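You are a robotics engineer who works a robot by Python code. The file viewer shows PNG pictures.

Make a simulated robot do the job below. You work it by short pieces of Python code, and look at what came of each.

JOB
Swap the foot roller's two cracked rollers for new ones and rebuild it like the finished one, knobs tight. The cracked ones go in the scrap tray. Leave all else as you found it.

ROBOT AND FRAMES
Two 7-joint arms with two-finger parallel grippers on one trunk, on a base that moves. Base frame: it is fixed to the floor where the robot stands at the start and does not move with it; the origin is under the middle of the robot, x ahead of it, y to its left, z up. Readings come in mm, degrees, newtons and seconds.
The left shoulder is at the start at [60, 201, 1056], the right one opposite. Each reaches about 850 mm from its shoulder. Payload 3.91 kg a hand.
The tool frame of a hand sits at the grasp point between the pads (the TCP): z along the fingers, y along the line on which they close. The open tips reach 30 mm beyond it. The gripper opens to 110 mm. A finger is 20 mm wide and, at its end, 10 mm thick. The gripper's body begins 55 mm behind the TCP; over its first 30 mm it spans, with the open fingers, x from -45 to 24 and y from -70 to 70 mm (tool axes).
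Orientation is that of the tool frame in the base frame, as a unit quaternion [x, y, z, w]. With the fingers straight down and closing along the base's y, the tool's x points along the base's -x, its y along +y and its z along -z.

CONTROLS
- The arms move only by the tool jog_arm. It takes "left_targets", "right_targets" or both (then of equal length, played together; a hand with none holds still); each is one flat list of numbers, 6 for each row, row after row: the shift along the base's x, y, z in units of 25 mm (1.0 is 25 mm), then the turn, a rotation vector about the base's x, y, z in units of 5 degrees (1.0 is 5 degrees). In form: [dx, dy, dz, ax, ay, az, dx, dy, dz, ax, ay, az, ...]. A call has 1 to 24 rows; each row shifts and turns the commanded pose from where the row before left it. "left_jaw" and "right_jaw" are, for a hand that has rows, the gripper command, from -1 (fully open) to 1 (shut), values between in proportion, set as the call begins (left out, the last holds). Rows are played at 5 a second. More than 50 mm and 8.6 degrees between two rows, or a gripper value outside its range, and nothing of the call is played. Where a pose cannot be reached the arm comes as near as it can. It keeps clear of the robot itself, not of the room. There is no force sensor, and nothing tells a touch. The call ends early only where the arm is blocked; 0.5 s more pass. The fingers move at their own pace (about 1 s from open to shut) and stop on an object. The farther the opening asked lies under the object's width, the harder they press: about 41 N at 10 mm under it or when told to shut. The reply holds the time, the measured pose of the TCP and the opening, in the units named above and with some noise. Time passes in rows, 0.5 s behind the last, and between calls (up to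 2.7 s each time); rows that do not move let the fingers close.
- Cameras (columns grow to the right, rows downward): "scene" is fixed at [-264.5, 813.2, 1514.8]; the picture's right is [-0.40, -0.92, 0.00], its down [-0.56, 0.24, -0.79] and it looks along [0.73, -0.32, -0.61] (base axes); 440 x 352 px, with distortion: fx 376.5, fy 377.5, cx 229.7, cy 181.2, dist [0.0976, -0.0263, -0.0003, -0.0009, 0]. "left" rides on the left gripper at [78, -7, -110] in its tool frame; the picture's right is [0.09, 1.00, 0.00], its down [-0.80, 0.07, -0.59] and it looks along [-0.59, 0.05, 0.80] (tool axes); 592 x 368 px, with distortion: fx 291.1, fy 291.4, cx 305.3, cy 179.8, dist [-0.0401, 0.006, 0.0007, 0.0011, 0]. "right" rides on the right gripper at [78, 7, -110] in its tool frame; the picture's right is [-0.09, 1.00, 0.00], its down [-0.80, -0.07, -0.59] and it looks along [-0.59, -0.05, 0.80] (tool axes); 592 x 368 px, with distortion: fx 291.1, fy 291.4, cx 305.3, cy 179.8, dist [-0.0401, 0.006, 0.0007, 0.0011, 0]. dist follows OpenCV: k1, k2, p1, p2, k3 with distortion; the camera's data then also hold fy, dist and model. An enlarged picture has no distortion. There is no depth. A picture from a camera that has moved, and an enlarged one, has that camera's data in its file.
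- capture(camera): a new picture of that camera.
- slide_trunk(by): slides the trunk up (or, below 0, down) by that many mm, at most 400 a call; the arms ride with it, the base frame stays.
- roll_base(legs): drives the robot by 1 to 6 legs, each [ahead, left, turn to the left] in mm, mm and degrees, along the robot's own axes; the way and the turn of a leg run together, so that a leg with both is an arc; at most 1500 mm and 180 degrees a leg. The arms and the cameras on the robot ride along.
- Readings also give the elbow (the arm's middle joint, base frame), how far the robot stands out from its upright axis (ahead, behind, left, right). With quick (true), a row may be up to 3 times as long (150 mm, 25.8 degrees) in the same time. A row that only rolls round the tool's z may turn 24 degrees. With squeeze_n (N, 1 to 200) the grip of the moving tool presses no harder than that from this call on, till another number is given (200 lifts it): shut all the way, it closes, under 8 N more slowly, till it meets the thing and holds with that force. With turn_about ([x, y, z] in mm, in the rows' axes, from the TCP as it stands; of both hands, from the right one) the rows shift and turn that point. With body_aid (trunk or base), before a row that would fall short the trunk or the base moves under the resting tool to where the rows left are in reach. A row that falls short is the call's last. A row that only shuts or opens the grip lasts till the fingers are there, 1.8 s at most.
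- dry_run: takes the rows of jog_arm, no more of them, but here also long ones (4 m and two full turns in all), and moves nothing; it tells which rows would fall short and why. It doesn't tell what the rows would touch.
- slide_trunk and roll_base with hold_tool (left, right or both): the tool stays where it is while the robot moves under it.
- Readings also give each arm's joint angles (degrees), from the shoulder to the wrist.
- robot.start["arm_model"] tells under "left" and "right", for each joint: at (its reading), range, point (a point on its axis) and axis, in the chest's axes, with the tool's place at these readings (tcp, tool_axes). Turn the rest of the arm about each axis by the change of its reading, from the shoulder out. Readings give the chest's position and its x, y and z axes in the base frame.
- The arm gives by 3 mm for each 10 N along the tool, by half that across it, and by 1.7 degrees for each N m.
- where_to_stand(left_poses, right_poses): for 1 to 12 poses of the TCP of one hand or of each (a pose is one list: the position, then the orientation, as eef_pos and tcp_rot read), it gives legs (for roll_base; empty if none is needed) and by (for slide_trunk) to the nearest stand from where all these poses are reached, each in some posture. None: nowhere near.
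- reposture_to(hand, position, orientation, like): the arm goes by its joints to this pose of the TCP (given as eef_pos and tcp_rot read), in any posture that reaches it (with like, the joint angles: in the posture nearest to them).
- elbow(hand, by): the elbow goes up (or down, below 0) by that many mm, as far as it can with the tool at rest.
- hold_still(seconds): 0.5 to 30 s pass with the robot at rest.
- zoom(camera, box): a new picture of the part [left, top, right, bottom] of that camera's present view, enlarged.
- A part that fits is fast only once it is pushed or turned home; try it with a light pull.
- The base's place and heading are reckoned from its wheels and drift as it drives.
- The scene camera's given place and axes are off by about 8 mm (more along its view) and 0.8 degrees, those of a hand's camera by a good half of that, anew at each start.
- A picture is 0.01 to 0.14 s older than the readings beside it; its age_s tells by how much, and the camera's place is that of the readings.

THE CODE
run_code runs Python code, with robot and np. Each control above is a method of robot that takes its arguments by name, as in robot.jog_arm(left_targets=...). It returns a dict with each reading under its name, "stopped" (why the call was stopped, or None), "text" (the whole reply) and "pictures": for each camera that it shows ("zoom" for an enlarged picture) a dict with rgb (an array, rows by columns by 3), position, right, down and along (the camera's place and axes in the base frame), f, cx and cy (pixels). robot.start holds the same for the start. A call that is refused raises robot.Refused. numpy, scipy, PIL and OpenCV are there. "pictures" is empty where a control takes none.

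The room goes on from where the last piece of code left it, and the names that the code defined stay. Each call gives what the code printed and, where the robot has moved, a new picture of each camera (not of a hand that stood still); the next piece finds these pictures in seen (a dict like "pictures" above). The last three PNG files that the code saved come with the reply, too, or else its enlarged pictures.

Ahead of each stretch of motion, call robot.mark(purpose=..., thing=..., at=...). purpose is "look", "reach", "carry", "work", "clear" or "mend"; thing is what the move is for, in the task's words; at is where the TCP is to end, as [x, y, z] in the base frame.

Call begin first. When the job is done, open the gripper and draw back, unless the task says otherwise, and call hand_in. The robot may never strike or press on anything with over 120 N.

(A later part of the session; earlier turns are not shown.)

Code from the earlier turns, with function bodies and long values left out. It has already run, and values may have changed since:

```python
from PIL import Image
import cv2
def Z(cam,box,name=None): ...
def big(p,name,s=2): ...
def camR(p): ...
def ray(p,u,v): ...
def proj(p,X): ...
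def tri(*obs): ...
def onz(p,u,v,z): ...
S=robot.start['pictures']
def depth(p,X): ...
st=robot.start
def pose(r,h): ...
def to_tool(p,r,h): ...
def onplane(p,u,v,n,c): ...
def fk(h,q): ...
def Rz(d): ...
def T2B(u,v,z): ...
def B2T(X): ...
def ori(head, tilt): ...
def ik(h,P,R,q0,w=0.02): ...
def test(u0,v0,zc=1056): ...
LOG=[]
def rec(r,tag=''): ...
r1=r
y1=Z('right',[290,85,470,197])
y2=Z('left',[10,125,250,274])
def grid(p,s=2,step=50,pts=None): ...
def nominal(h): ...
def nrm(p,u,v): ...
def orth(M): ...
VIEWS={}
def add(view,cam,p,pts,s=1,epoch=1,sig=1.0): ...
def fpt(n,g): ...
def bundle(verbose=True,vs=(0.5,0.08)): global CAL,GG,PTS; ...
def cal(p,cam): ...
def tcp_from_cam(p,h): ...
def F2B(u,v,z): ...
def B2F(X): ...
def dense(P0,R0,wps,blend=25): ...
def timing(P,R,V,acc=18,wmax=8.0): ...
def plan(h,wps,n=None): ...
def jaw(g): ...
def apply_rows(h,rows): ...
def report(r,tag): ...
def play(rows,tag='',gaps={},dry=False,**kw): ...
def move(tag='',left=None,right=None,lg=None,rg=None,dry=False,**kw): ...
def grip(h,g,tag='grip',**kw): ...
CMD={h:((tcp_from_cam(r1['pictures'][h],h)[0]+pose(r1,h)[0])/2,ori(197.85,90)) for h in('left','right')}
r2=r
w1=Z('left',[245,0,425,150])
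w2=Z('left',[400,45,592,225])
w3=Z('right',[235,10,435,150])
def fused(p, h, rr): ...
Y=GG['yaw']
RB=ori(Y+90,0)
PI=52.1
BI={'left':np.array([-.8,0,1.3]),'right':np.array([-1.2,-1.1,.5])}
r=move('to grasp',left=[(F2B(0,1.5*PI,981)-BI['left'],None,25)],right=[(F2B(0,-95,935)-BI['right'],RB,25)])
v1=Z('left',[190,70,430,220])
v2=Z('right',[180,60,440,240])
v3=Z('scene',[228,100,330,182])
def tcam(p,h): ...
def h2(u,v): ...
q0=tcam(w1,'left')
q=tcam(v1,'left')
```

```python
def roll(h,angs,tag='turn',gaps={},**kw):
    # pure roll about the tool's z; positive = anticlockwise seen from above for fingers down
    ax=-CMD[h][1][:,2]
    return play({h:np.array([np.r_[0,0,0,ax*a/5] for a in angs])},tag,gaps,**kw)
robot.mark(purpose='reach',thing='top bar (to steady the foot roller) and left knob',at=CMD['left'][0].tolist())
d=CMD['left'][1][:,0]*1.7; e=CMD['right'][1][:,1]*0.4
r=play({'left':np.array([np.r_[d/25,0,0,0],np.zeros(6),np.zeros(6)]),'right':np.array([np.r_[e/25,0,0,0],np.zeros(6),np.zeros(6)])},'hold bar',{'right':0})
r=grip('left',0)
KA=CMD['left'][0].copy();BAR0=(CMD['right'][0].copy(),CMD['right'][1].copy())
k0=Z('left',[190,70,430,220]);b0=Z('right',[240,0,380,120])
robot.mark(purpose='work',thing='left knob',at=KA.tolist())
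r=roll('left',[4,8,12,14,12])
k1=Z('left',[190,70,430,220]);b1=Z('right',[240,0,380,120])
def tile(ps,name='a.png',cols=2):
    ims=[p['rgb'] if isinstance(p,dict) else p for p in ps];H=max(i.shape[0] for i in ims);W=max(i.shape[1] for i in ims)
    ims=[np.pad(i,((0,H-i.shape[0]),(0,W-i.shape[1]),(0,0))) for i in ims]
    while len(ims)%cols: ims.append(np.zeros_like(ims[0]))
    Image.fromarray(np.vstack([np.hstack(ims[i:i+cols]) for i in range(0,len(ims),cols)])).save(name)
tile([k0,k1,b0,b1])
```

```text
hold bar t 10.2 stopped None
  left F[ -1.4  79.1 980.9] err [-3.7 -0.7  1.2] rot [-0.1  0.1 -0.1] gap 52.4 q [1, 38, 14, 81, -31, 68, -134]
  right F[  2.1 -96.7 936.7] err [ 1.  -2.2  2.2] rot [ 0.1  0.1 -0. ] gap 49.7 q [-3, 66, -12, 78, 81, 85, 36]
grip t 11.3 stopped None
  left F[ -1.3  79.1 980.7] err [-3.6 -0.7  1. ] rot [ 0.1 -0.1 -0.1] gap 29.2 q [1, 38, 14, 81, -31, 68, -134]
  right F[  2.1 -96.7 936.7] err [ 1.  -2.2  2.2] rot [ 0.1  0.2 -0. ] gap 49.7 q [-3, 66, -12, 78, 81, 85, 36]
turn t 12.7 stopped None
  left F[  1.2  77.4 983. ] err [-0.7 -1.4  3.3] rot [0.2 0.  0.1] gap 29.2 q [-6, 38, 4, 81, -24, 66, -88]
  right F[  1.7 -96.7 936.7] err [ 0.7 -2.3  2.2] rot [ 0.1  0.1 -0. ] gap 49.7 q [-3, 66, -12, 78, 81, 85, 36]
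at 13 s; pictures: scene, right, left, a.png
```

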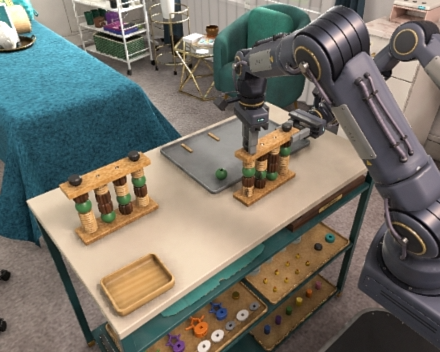

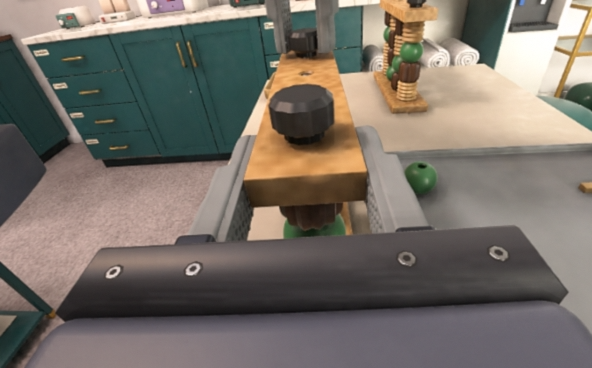

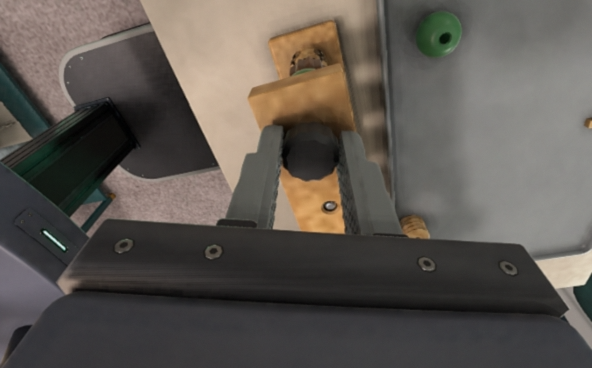

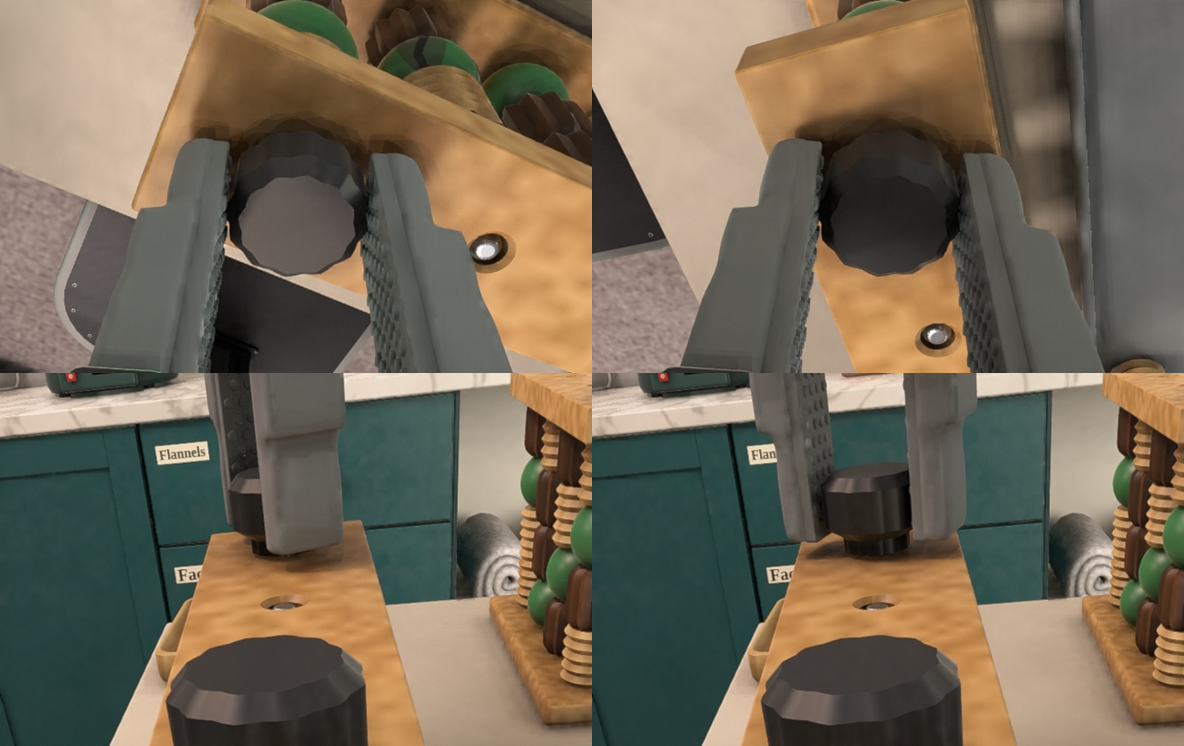

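```python
r=roll('left',[12,22,23.9,23.9,23.9,23.9,23.9,23.9,23.9,23.9,18,10.8])
k2=Z('left',[190,70,430,220]);b2=Z('right',[240,0,380,120]);s2=Z('scene',[225,120,285,168])
tile([k2,b2,s2,b1])
```

```text
turn t 15.4 stopped None
  left F[ -1.1  78.4 983. ] err [-3.2 -1.3  3.3] rot [0.  0.1 0.3] gap 29.2 q [-40, 50, -56, 81, 21, 66, 135]
  right F[  1.8 -96.8 936.7] err [ 0.8 -2.3  2.2] rot [0.1 0.1 0.1] gap 49.7 q [-2, 66, -12, 78, 81, 85, 36]
at 15 s; pictures: scene, left, a.png
```

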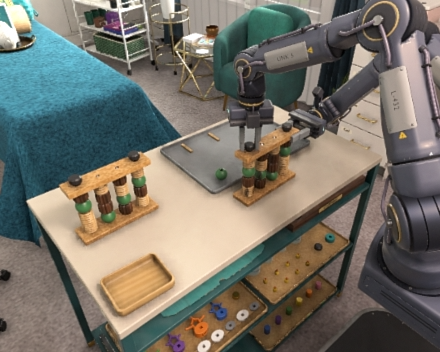

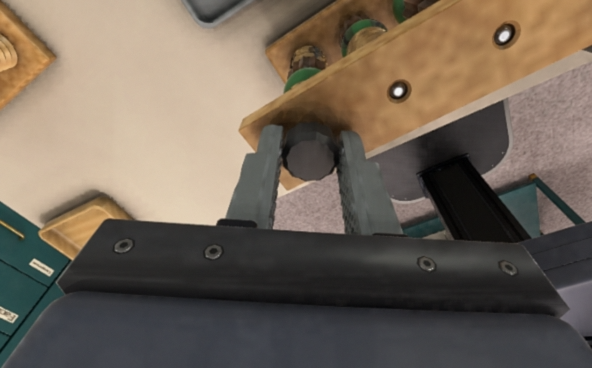

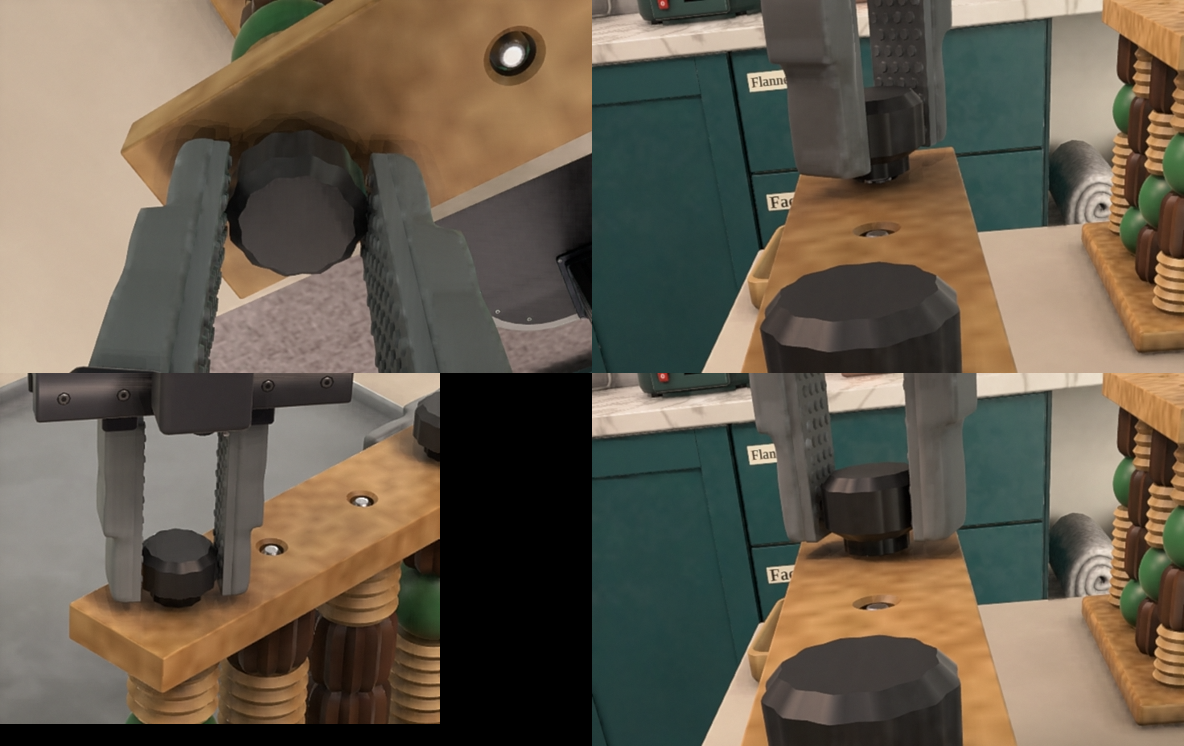

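```python
b3=Z('right',[255,15,353,76]);big(b3,'a.png')
print(LOG[-1][1]['text'])
```

```text
t: 15.4
left_eef_pos: [509.0, 427.3, 983.0]
left_tcp_rot: [0.991, -0.136, -0.001, 0.0]
left_finger_gap: 29.2
left_joint angles: [-39.8, 49.7, -55.5, 80.8, 20.8, 65.8, 134.7]
left_elbow: [261.5, 284.3, 1318.5]
right_eef_pos: [572.1, 263.9, 936.7]
right_tcp_rot: [-0.404, -0.579, -0.404, 0.581]
right_finger_gap: 49.7
right_joint angles: [-2.5, 66.5, -11.6, 77.6, 81.0, 85.1, 36.3]
right_elbow: [474.7, -21.0, 1184.5]
left joints allow a turn about the tool's z of: [350.0, -60.0]
trunk travel left (down, up): [-500.0, 90.0]
robot x, y, heading: [50.9, 91.1, 17.8]
stands out: [634.0, 287.0, 299.0, 291.0]
chest position: [55.1, 92.2, 1056.1]
chest axes: [[0.9521, 0.3059, -0.002], [-0.3059, 0.9521, 0.0], [0.0019, 0.0006, 1.0]]
at 15 s; pictures: a.png
```

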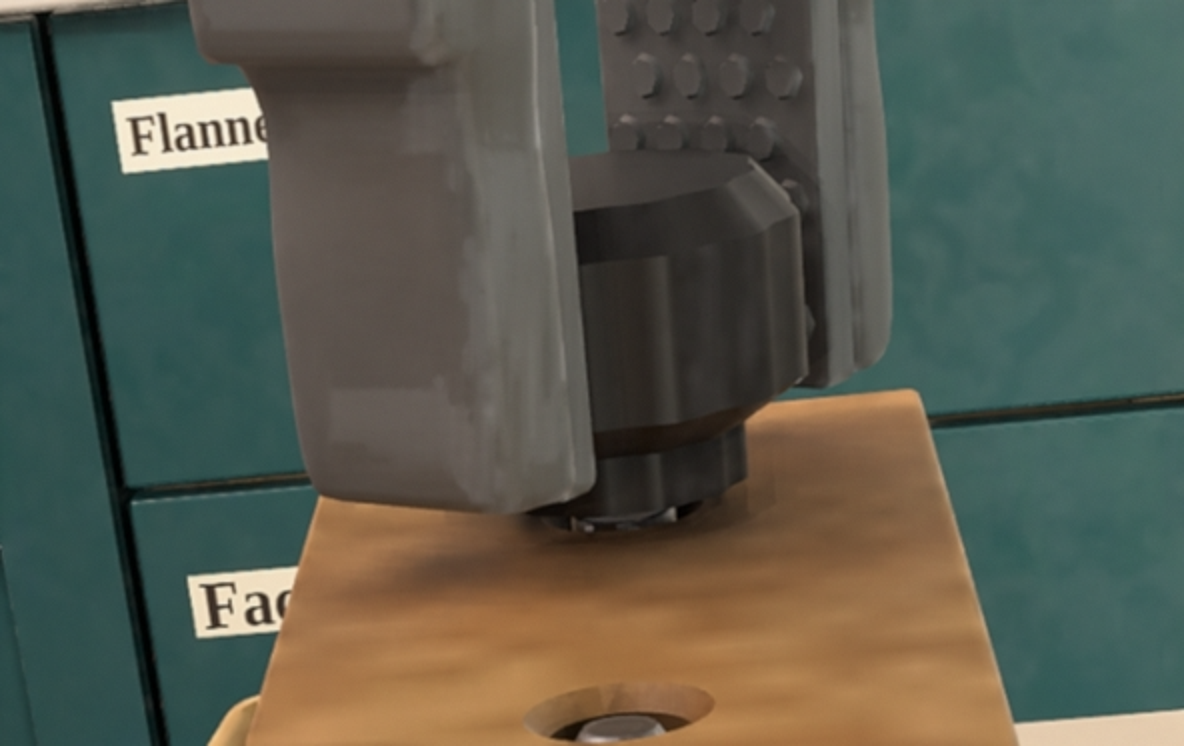

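```python
r=play({'left':np.array([[0,0,1/25,0,0,7.5/5]]*4)},'turn+pull')
b4=Z('right',[255,15,353,76]);s4=Z('scene',[225,125,300,205]);k4=Z('left',[190,70,430,220])
tile([b3,b4,s4,k4])
```

```text
turn+pull t 16.7 stopped None
  left F[  1.3  77.9 983.9] err [-0.8 -0.9  0.2] rot [ 0.2  0.1 -0.1] gap 29.2 q [-43, 53, -62, 81, 27, 68, 160]
  right F[  2.  -97.1 936.7] err [ 1.1 -2.6  2.2] rot [ 0.2  0.2 -0.1] gap 49.7 q [-2, 66, -12, 78, 81, 85, 36]
at 17 s; pictures: scene, right, left, a.png
```

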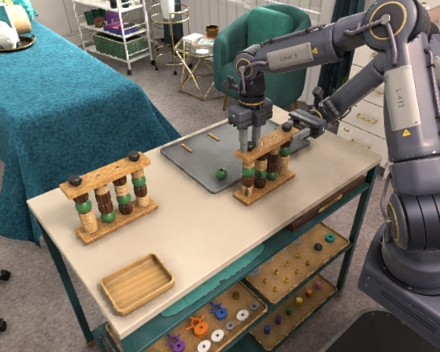

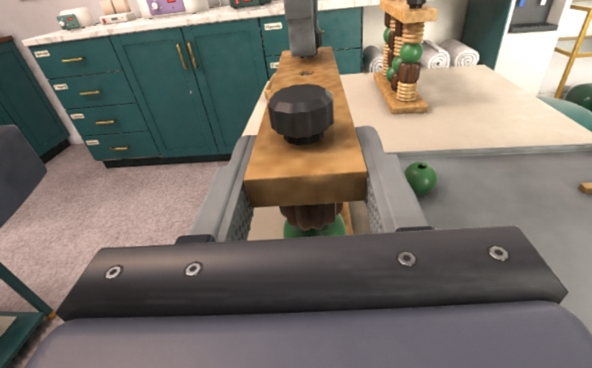

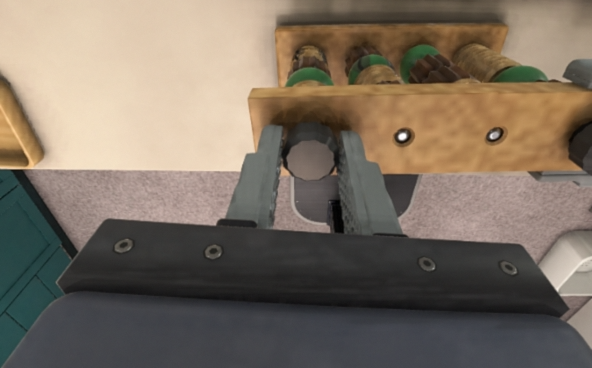

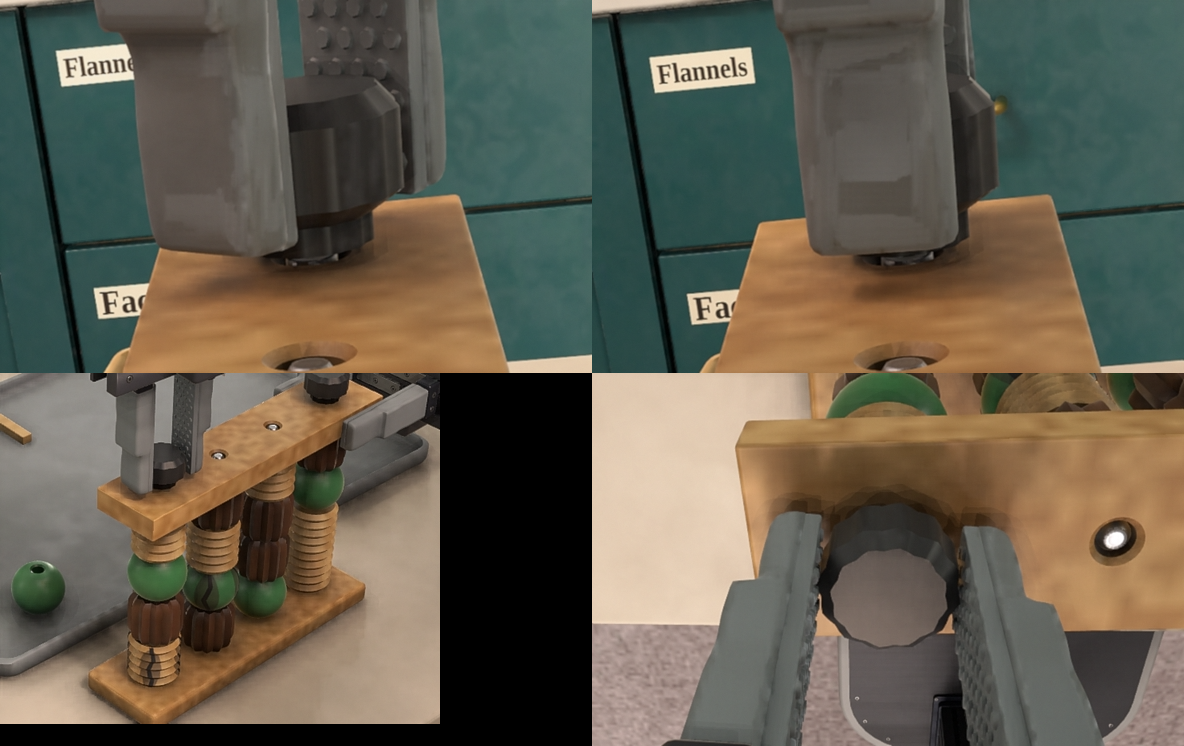

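```python
def stroke(total):
    n=int(np.ceil((abs(total)-24)/23.9));s=np.sign(total)
    return [s*12]+[s*(abs(total)-24)/n]*n+[s*12]
def rollrows(h,angs): 
    ax=-CMD[h][1][:,2]; return np.array([np.r_[0,0,0,ax*a/5] for a in angs])
robot.mark(purpose='work',thing='left knob',at=CMD['left'][0].tolist())
r=play({'left':np.vstack([np.zeros((1,6)),[[0,0,-1.5/25,0,0,0]],rollrows('left',stroke(-330))])},'wind back',{'left':42})
b5=Z('right',[255,15,353,76]);k5=Z('left',[190,70,430,220])
r=play({'left':np.vstack([np.zeros((1,6)),rollrows('left',stroke(330)),[[0,0,3.5/25,0,0,0]]])},'turn',{'left':0})
b6=Z('right',[255,15,353,76]);s6=Z('scene',[225,125,285,173])
tile([b5,b6,k5,s6])
```

```text
wind back t 21.0 stopped None
  left F[  1.4  78.  984.9] err [-0.7 -0.8  2.7] rot [-0.   0.  -0.1] gap 42.2 q [0, 38, 13, 81, -30, 69, -131]
  right F[  2.  -96.7 936.6] err [ 0.9 -2.2  2.1] rot [0.1 0.1 0.1] gap 49.7 q [-3, 66, -12, 78, 81, 85, 36]
turn t 25.1 stopped None
  left F[  1.3  76.9 987.1] err [-0.4 -1.8  1.4] rot [ 0.  -0.1 -0.1] gap 28.4 q [-42, 52, -62, 81, 26, 67, 161]
  right F[  1.8 -96.5 936.6] err [ 0.7 -2.1  2.1] rot [0.1 0.2 0.2] gap 49.7 q [-3, 66, -12, 78, 81, 85, 36]
at 25 s; pictures: scene, right, a.png
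```

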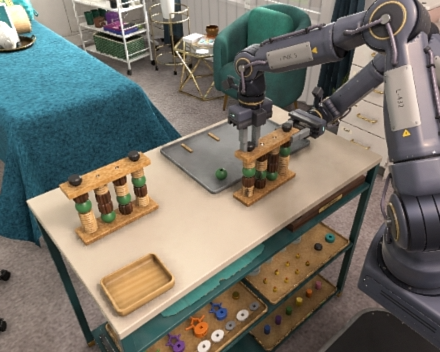

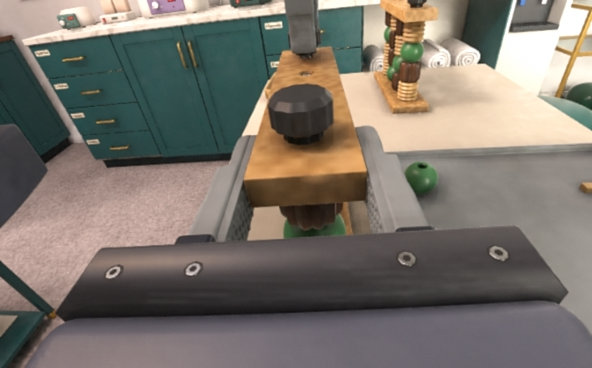

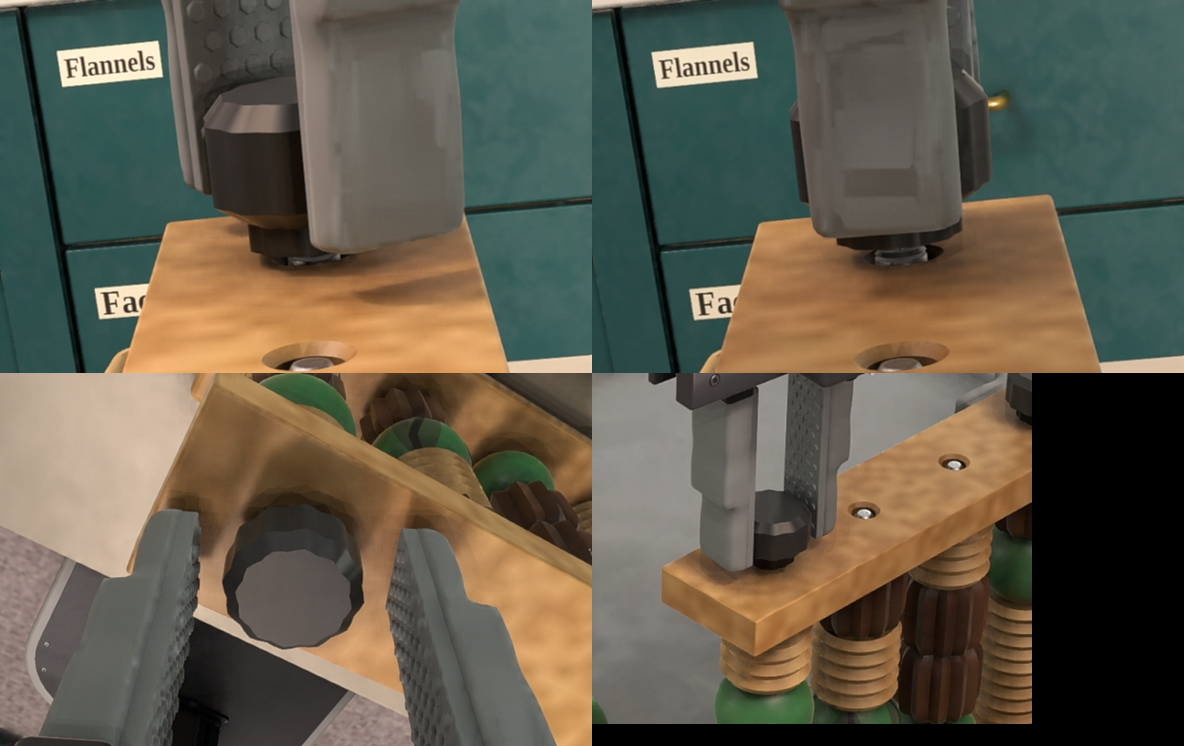

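```python
def shift(a,b,box,rng=15):
    x0,y0,x1,y1=box;A=cv2.cvtColor(a['rgb'],cv2.COLOR_RGB2GRAY).astype(np.float32);B=cv2.cvtColor(b['rgb'],cv2.COLOR_RGB2GRAY).astype(np.float32)
    X0=max(0,x0-rng);Y0=max(0,y0-rng)
    m=cv2.matchTemplate(B[Y0:y1+rng,X0:x1+rng],A[y0:y1,x0:x1],cv2.TM_CCOEFF_NORMED);j,i=np.unravel_index(m.argmax(),m.shape)
    def sub(l,c,r): return 0.5*(l-r)/(l-2*c+r)
    dx=sub(*m[j,i-1:i+2]) if 0<i<m.shape[1]-1 else 0;dy=sub(*m[j-1:j+2,i]) if 0<j<m.shape[0]-1 else 0
    return np.array([i+dx+X0-x0,j+dy+Y0-y0,m.max()])
for b in(b3,b4,b6): print(shift(b5,b,(20,20,110,110)),shift(b5,b,(470,150,570,260)))
big(b6,'a.png')
```

```text
[-0.84 -0.24  1.  ] [-0.1  -0.16  0.99]
[0.59 6.24 0.99] [1.54 5.65 0.98]
[2.81 1.05 1.  ] [0.39 0.9  0.99]
at 25 s; pictures: a.png
```

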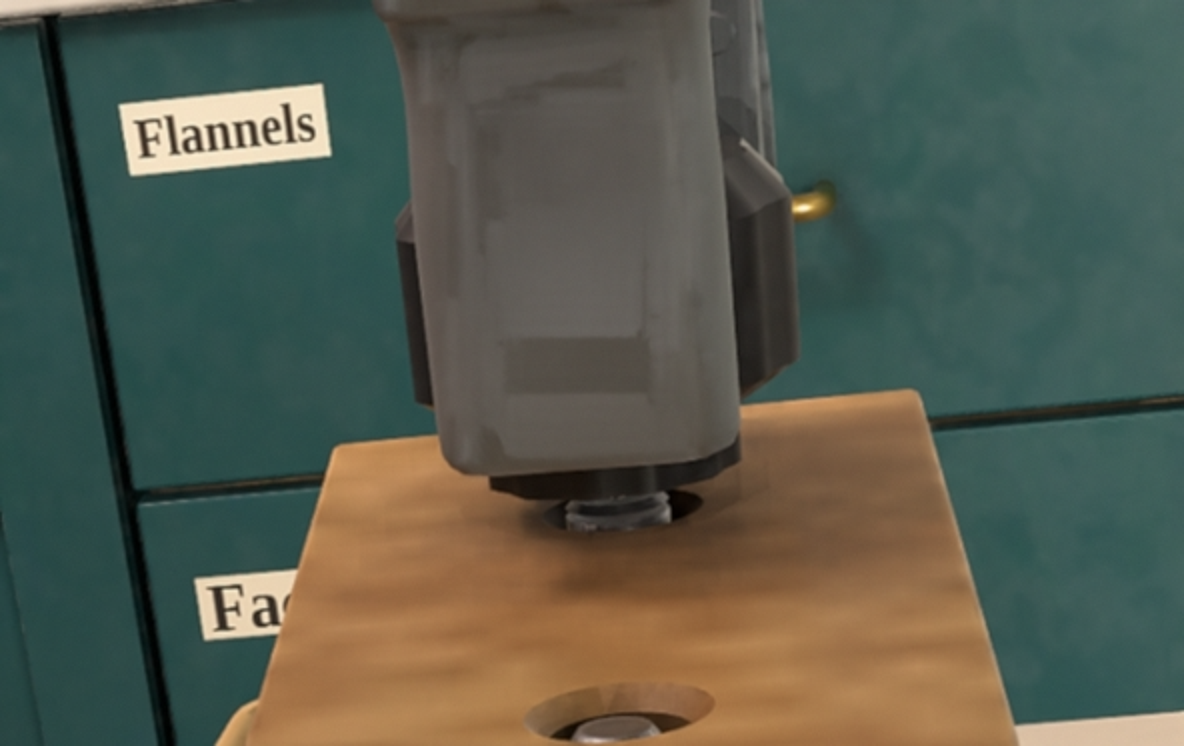

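```python
robot.mark(purpose='carry',thing='left knob',at=(CMD['left'][0]+[0,0,4]).tolist())
r=play({'left':np.array([[0,0,2/25,0,0,0]]*2)},'lift')
b7=Z('right',[255,15,353,76]);s7=Z('scene',[225,125,285,173])
print(shift(b5,b7,(20,20,110,110)),shift(b5,b7,(470,150,570,260)))
tile([b6,b7,s6,s7])
```

```text
lift t 25.9 stopped None
  left F[  1.   75.2 988.7] err [-0.1 -3.5 -1. ] rot [ 0.5  0.1 -0.2] gap 28.4 q [-43, 52, -62, 81, 26, 68, 161]
  right F[  1.8 -96.8 936.8] err [ 0.8 -2.4  2.3] rot [0.6 0.4 0.1] gap 49.7 q [-2, 67, -11, 78, 81, 85, 36]
[ 4.86 15.    0.76] [15.  15.   0.7]
at 26 s; pictures: scene, right, a.png
```

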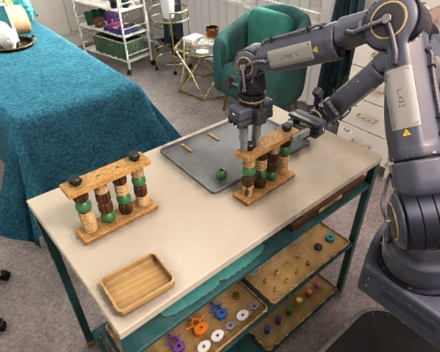

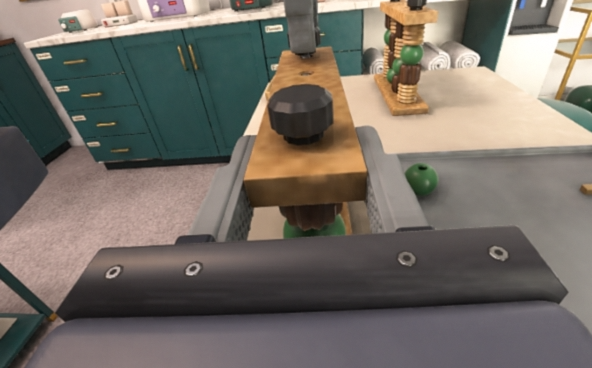

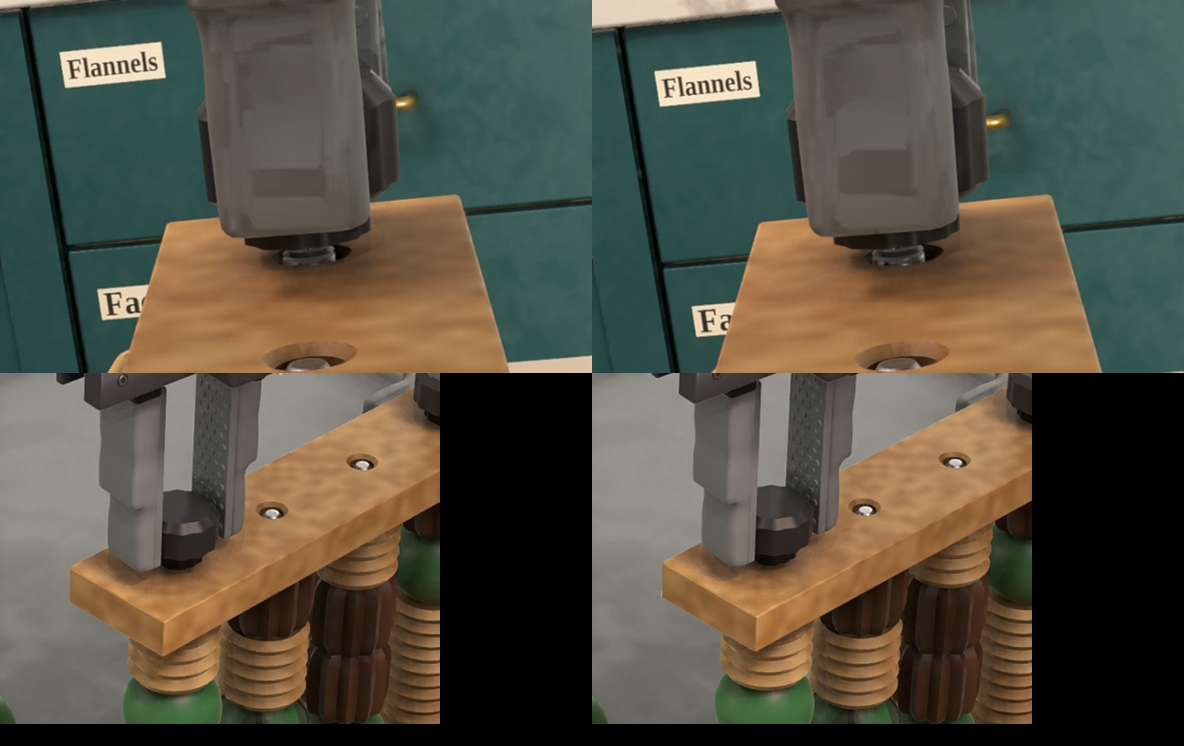

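```python
robot.mark(purpose='work',thing='left knob',at=(CMD['left'][0]-[0,0,4]).tolist())
r=play({'left':np.array([[0,0,-2.25/25,0,0,0]]*2)},'lower')
r=play({'left':np.vstack([np.zeros((1,6)),rollrows('left',stroke(-330))])},'wind back',{'left':42})
b8=Z('right',[255,15,353,76]);k8=Z('left',[190,70,430,220])
r=play({'left':np.vstack([np.zeros((1,6)),rollrows('left',stroke(330)),[[0,0,4.5/25,0,0,0]]])},'turn',{'left':0})
b9=Z('right',[255,15,353,76]);s9=Z('scene',[225,125,285,173])
for b in(b8,b9): print(shift(b5,b,(20,20,110,110),25),shift(b5,b,(470,150,570,260),25))
tile([b8,b9,k8,s9])
```

```text
lower t 26.6 stopped None
  left F[  0.   78.8 986.7] err [-2.3 -0.5  1.5] rot [ 0.  -0.1 -0.2] gap 28.4 q [-42, 52, -62, 81, 26, 67, 161]
  right F[  1.9 -96.3 936.8] err [ 0.7 -1.8  2.3] rot [0.1 0.2 0.2] gap 49.7 q [-2, 67, -12, 78, 81, 85, 36]
wind back t 30.8 stopped None
  left F[ -0.2  77.7 987.5] err [-2.1 -1.6  2.3] rot [-0.1 -0.  -0. ] gap 41.4 q [1, 38, 14, 80, -30, 69, -130]
  right F[  2.1 -96.7 936.7] err [ 1.  -2.2  2.2] rot [0.1 0.2 0.2] gap 49.7 q [-2, 67, -12, 78, 81, 85, 36]
turn t 35.2 stopped None
  left F[  0.5  76.9 989.1] err [-1.2 -2.1 -0.6] rot [0.4 0.2 0.2] gap 28.7 q [-43, 52, -62, 80, 26, 68, 161]
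  right F[  1.  -98.2 935.7] err [ 0.5 -3.9  1.2] rot [0.3 0.2 0.1] gap 49.7 q [-2, 66, -12, 78, 81, 85, 36]
[ 3.14 -1.35  0.99] [-0.14 -1.02  0.99]
[0.99 5.57 0.99] [1.51 4.79 0.98]
at 35 s; pictures: scene, right, a.png
```

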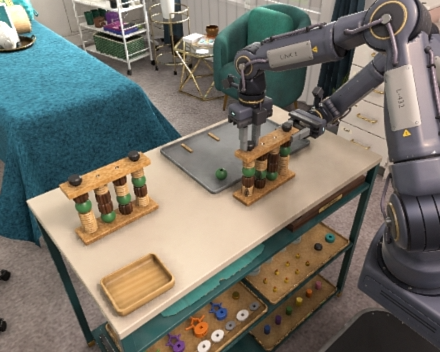

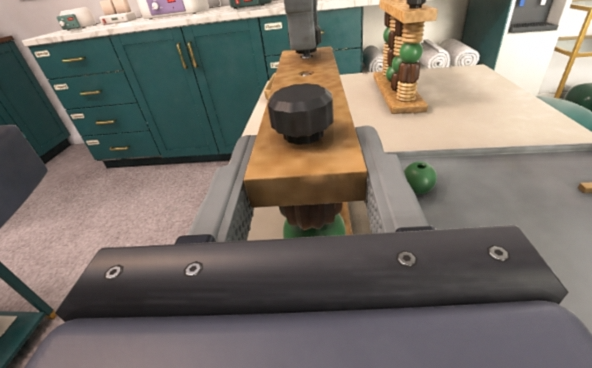

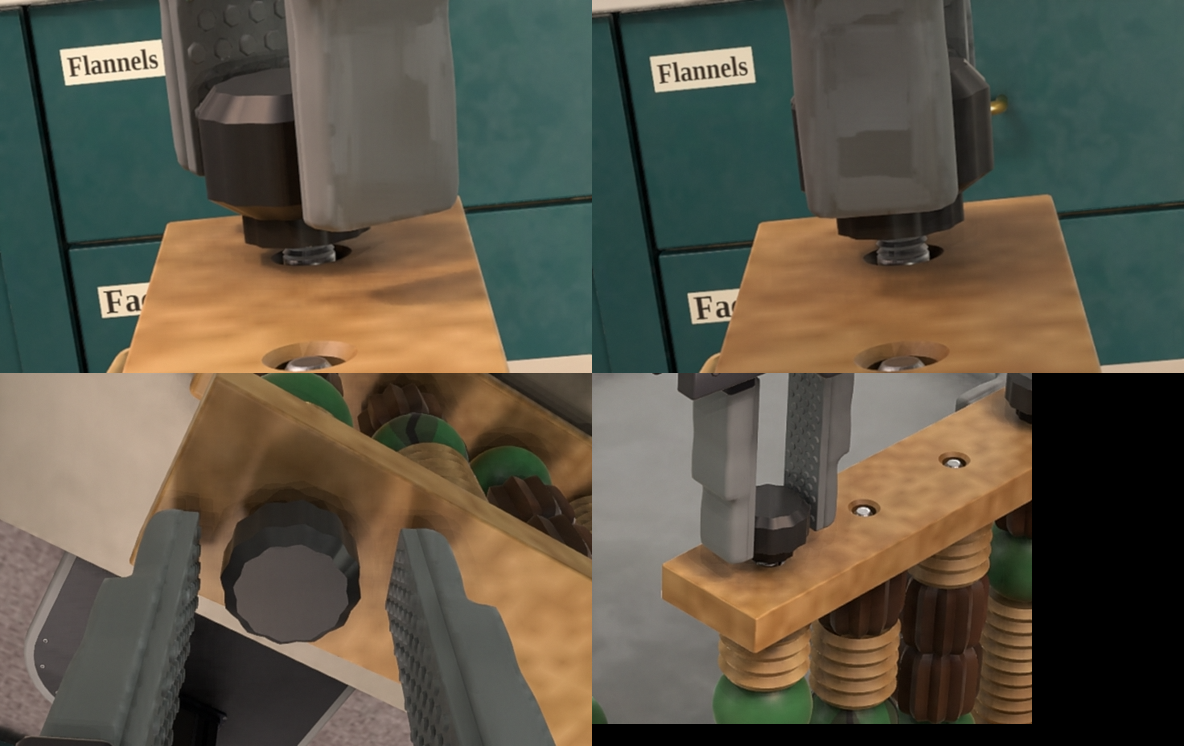

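```python
r=play({'left':np.vstack([np.zeros((1,6)),[[0,0,-4/25,0,0,0]],rollrows('left',stroke(-330))])},'wind back',{'left':42})
b10=Z('right',[255,15,353,76]);k10=Z('left',[190,70,430,220])
r=play({'left':np.vstack([np.zeros((1,6)),rollrows('left',stroke(330)),[[0,0,4.5/25,0,0,0]]])},'turn',{'left':0})
b11=Z('right',[255,15,353,76]);s11=Z('scene',[225,125,285,173])
for b in(b10,b11): print(shift(b5,b,(20,20,110,110),25),shift(b5,b,(470,150,570,260),25))
tile([b10,b11,k10,s11])
```

```text
wind back t 39.2 stopped None
  left F[  0.6  77.3 987.4] err [-1.2 -1.7  1.7] rot [ 0.4  0.2 -0.4] gap 41.5 q [0, 38, 14, 80, -31, 69, -130]
  right F[  0.9 -98.  935.6] err [ 0.4 -3.8  1.1] rot [0.1 0.2 0. ] gap 49.7 q [-2, 66, -12, 78, 81, 85, 36]
turn t 43.4 stopped None
  left F[  1.9  77.6 989.8] err [-0.1 -1.  -0.4] rot [ 0.5 -0.1 -0.1] gap 29.0 q [-43, 52, -62, 80, 26, 68, 161]
  right F[  1.3 -98.4 935.8] err [ 0.8 -4.   1.3] rot [0.3 0.2 0.1] gap 49.7 q [-2, 66, -12, 78, 81, 85, 36]
[-0.59 -0.6   0.98] [-0.04 -0.93  0.99]
[-1.09  8.3   0.99] [2.18 6.75 0.98]
at 43 s; pictures: scene, a.png
```

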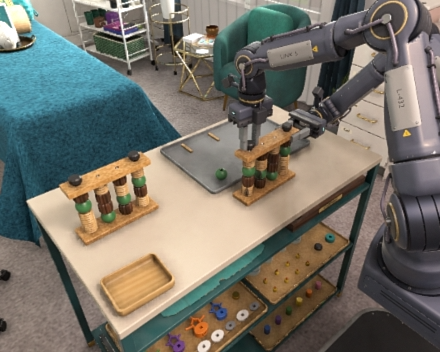

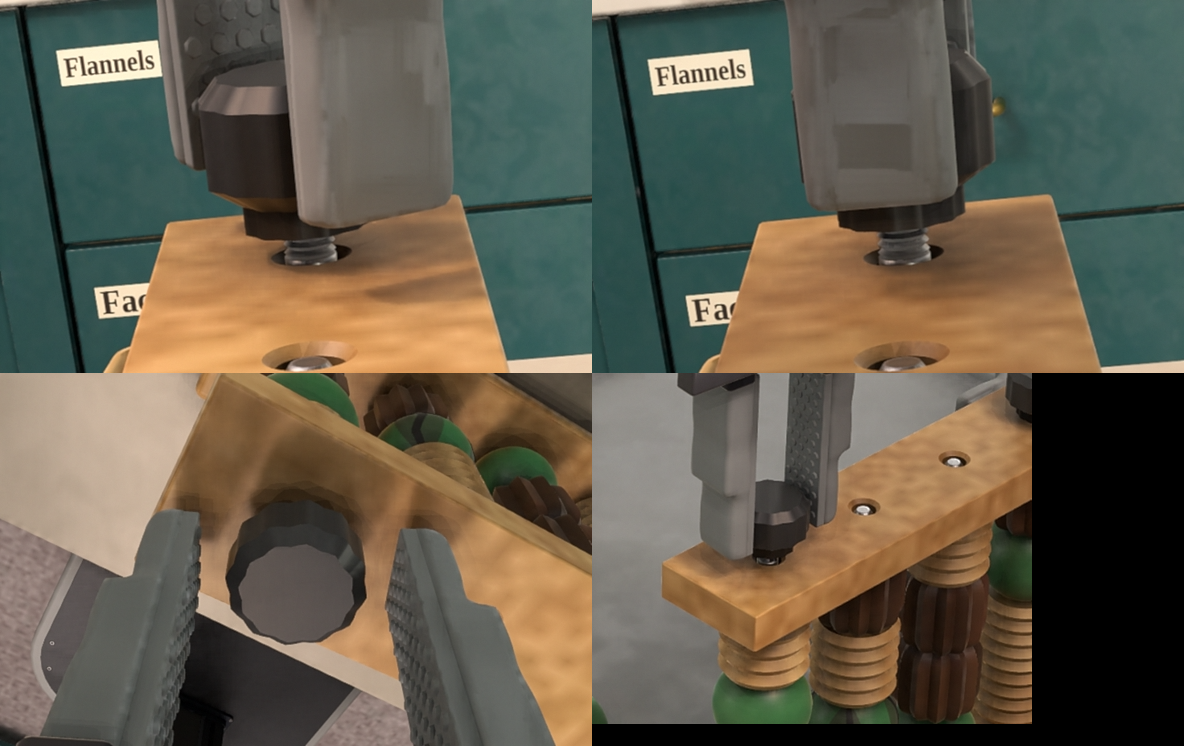

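```python
r=play({'left':np.vstack([np.zeros((1,6)),[[0,0,-3.3/25,0,0,0]],rollrows('left',stroke(-330))])},'wind back',{'left':42})
b12=Z('right',[255,15,353,76]);k12=Z('left',[190,70,430,220])
r=play({'left':np.vstack([np.zeros((1,6)),rollrows('left',stroke(330)),[[0,0,4.5/25,0,0,0]]])},'turn',{'left':0})
b13=Z('right',[255,15,353,76]);s13=Z('scene',[225,125,285,173])
for b in(b12,b13): print(shift(b5,b,(20,20,110,110),25),shift(b5,b,(470,150,570,260),25))
tile([b12,b13,k12,s13])
```

```text
wind back t 47.9 stopped None
  left F[  1.7  76.8 988.9] err [-0.  -1.8  2. ] rot [ 0.1 -0.3 -0.3] gap 42.0 q [0, 38, 14, 80, -30, 69, -131]
  right F[  0.9 -98.  935.6] err [ 0.3 -3.8  1.1] rot [0.1 0.2 0.1] gap 49.7 q [-2, 66, -12, 78, 81, 85, 36]
turn t 52.1 stopped None
  left F[  0.2  76.2 994. ] err [-1.2 -2.9  2.6] rot [-0.  0.  0.] gap 28.8 q [-43, 52, -62, 80, 26, 68, 161]
  right F[  0.9 -98.  935.6] err [ 0.3 -3.8  1.1] rot [0.  0.2 0.1] gap 49.7 q [-2, 66, -12, 78, 81, 85, 36]
[ 0.21 -0.62  0.99] [ 0.05 -1.01  0.99]
[-0.06 -0.51  0.99] [ 0.2  -0.89  0.99]
at 52 s; pictures: scene, right, left, a.png
```

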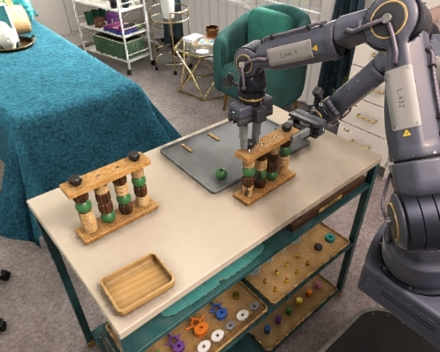

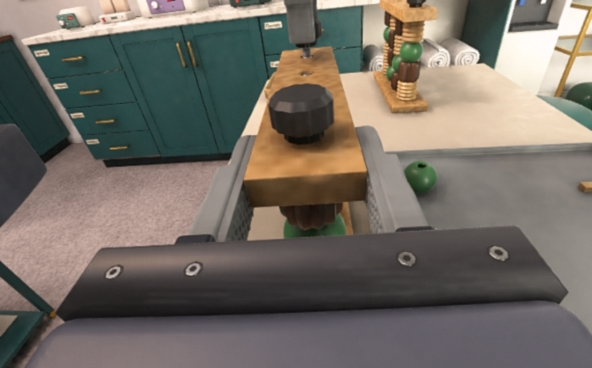

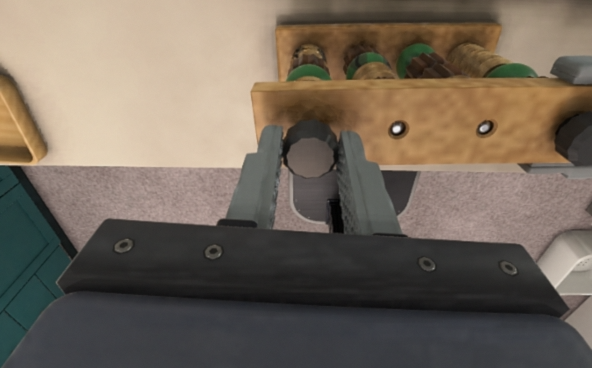

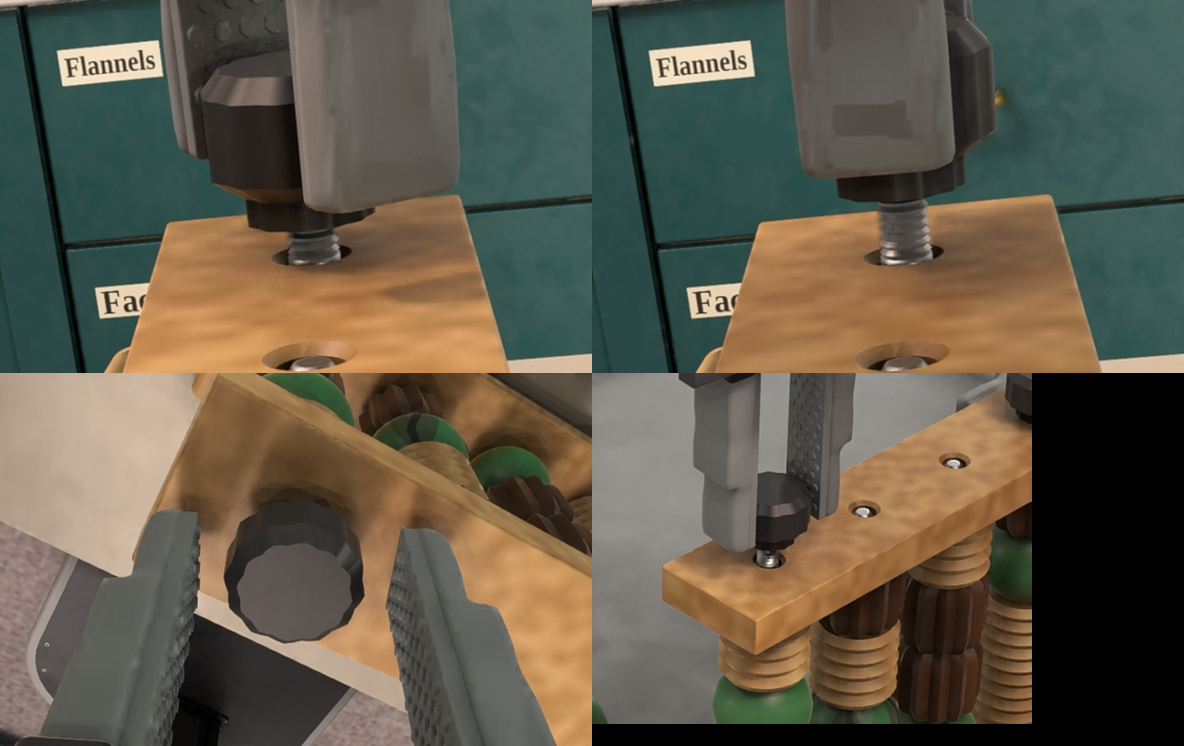

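```python
print(B2F(KA),B2F(CMD['left'][0]),B2F(PTS['gTop']),B2F(PTS['rTop']))
P=B2F(CMD['left'][0]);RK=ori(Y-35,90)
KP1=F2B(112,-5,817.3)
wl=[(F2B(P[0],P[1],1020),None,20,12),(F2B(112,-5,1005),RK,45,40),(KP1+[0,0,15],RK,45,0),(KP1,RK,6)]
move(left=wl,dry=True)
robot.mark(purpose='carry',thing='left knob',at=KP1.tolist())
r=move('knob A to tray',left=wl)
k14=Z('left',[190,70,430,220]);b14=Z('right',[255,15,353,76]);s14=Z('scene',[225,125,285,173])
tile([k14,b14,s14])
```

```text
[  2.35  78.45 979.7 ] [  2.35  78.45 991.4 ] [121.01  74.27 816.99] [  85.71 -179.6   817.03]
13 rows; every row is in reach
knob A to tray t 55.0 stopped None
  left F[111.9  -7.3 821.1] err [ 0.7 -2.2  3.8] rot [-0.1 -0.1  0. ] gap 28.8 q [-24, 80, -45, 45, 28, 66, 146]
  right F[  0.9 -98.2 935.6] err [ 0.4 -4.   1.1] rot [0.1 0.2 0. ] gap 49.7 q [-2, 66, -12, 78, 81, 85, 36]
at 55 s; pictures: scene, left, a.png
```

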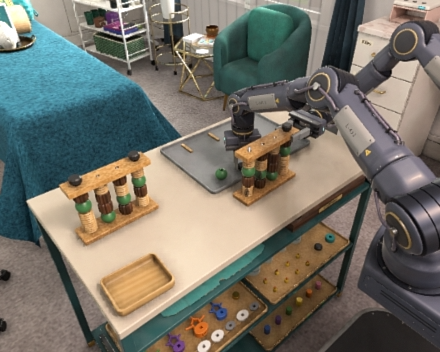

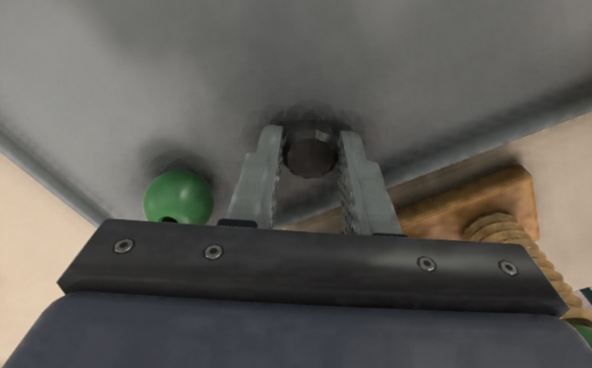

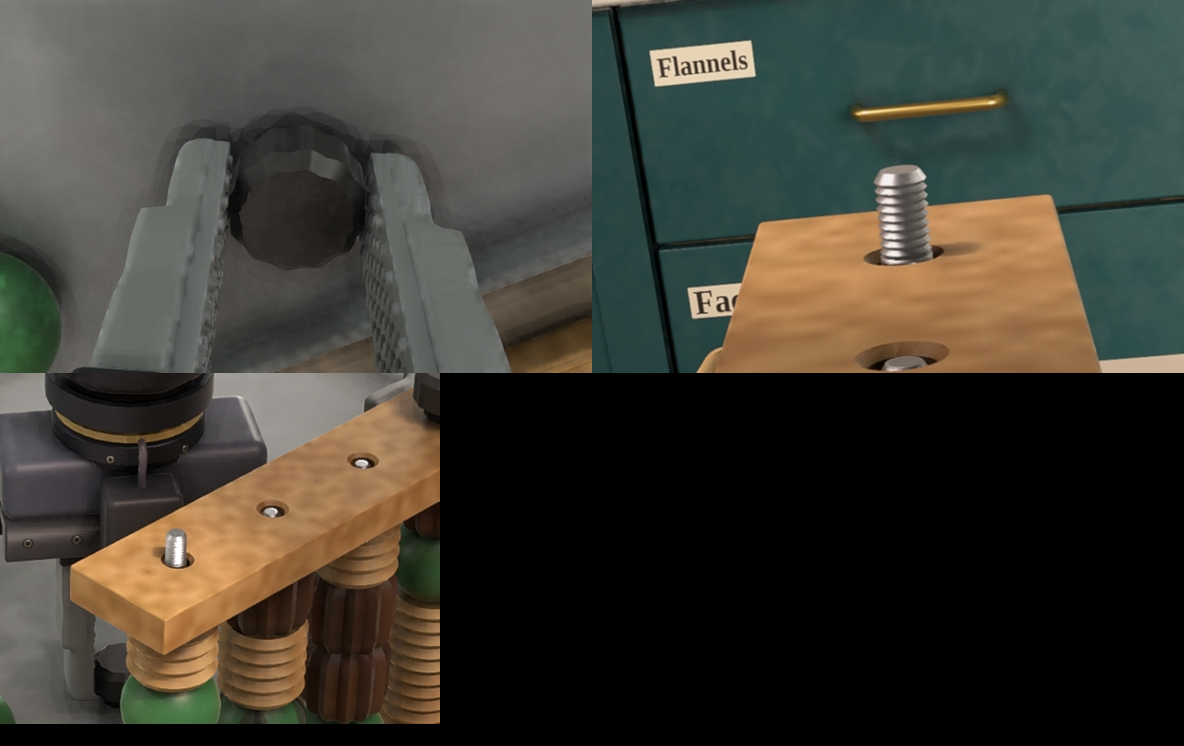

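```python
WMAX=[8.0]
_timing=timing
def timing(P,R,V): return _timing(P,R,V,wmax=WMAX[0])
def qmove(*a,**k):
    WMAX[0]=20
    try:
        return move(*a,**k) if k.get('dry') else move(*a,quick=True,**k)
    finally: WMAX[0]=8.0
def knobpos(p,uv,zz): return onplane(tcam(p,'left'),*uv,[0,0,1],zz)
print(knobpos(k12,(297,226),16.2),knobpos(k0,(299,224),14.5),knobpos(k14,(297,216),16.2))
KD=F2B(2.0,-77.6,980.7)
wl=[(F2B(112,-5,905),None,45,0),(F2B(108,-12,1025),ori(Y-135,90),45,30),(F2B(40,-58,1040),ori(Y-255,90),45,15),(KD+[0,0,40],ori(Y-345,90),45,15),(KD,ori(Y-355,90),20)]
qmove(left=wl,dry=True)
WMAX[0]=20;rows,Pk,Qk=plan('left',wl);WMAX[0]=8
print(np.c_[np.array([B2F(p) for p in Pk[1:]]),rows[:,5]*5])
```

```text
[-1.65  0.22 16.2 ] [-0.04  0.47 14.5 ] [ 0.78 -0.   16.2 ]
22 rows; every row is in reach
[[ 112.     -5.    829.37    0.  ]
 [ 112.     -5.    857.91    0.  ]
 [ 112.     -5.    899.77    0.  ]
 [ 111.33   -6.18  925.17  -16.81]
 [ 110.56   -7.52  948.14  -19.14]
 [ 109.8    -8.86  971.1   -19.14]
 [ 109.03  -10.2   994.06  -19.14]
 [ 108.12  -11.62 1016.72  -19.14]
 [ 100.92  -16.79 1026.56  -19.14]
 [  90.08  -24.12 1028.95  -19.14]
 [  79.24  -31.46 1031.34  -19.14]
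 [  68.39  -38.79 1033.74  -19.14]
 [  57.55  -46.13 1036.13  -19.14]
 [  46.71  -53.46 1038.52  -19.14]
 [  36.92  -59.59 1038.43  -19.14]
 [  28.84  -63.76 1034.33  -19.14]
 [  20.76  -67.92 1030.23  -19.14]
 [  12.68  -72.09 1026.12  -19.14]
 [   5.4   -75.84 1022.43  -17.23]
 [   2.11  -77.54 1011.85  -10.09]
 [   2.    -77.6   992.72   -4.97]
 [   2.    -77.6   980.7    -3.  ]]
at 55 s; pictures: scene
```

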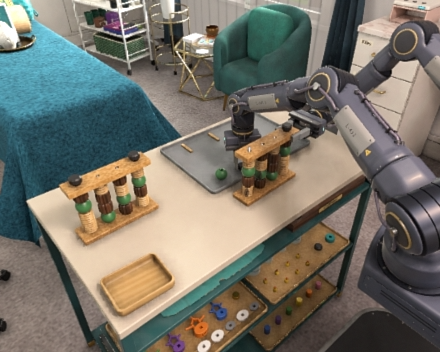

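```python
robot.mark(purpose='clear',thing='left knob',at=KP1.tolist())
r=grip('left',44,'release')
k15=Z('left',[190,70,430,220]);KP1R=CMD['left'][1].copy()
robot.mark(purpose='reach',thing='right knob',at=KD.tolist())
r=qmove('to knob D',left=wl)
k16=Z('left',[190,70,430,220]);b16=Z('right',[180,20,440,200]);s16=Z('scene',[235,95,335,175])
tile([k15,k16,b16,s16])
play({'left':rollrows('left',stroke(330))},dry=True)
```

```text
release t 55.9 stopped None
  left F[110.8  -7.6 820. ] err [-0.2 -2.9  2.7] rot [-0.1  0.   0. ] gap 43.7 q [-24, 81, -45, 45, 28, 66, 146]
  right F[  0.9 -98.2 935.6] err [ 0.4 -4.   1.1] rot [0.  0.2 0.1] gap 49.7 q [-2, 66, -12, 78, 81, 85, 36]
to knob D t 60.7 stopped None
  left F[  0.2 -78.2 983.5] err [-1.5 -1.1  2.8] rot [-0.2  0.2 -0.1] gap 43.7 q [-21, 50, 6, 70, -24, 71, -138]
  right F[  0.9 -98.2 935.6] err [ 0.4 -4.   1.1] rot [ 0.1  0.2 -0. ] gap 49.7 q [-2, 66, -12, 78, 81, 85, 36]
15 rows; every row is in reach
at 61 s; pictures: scene, left, a.png
```

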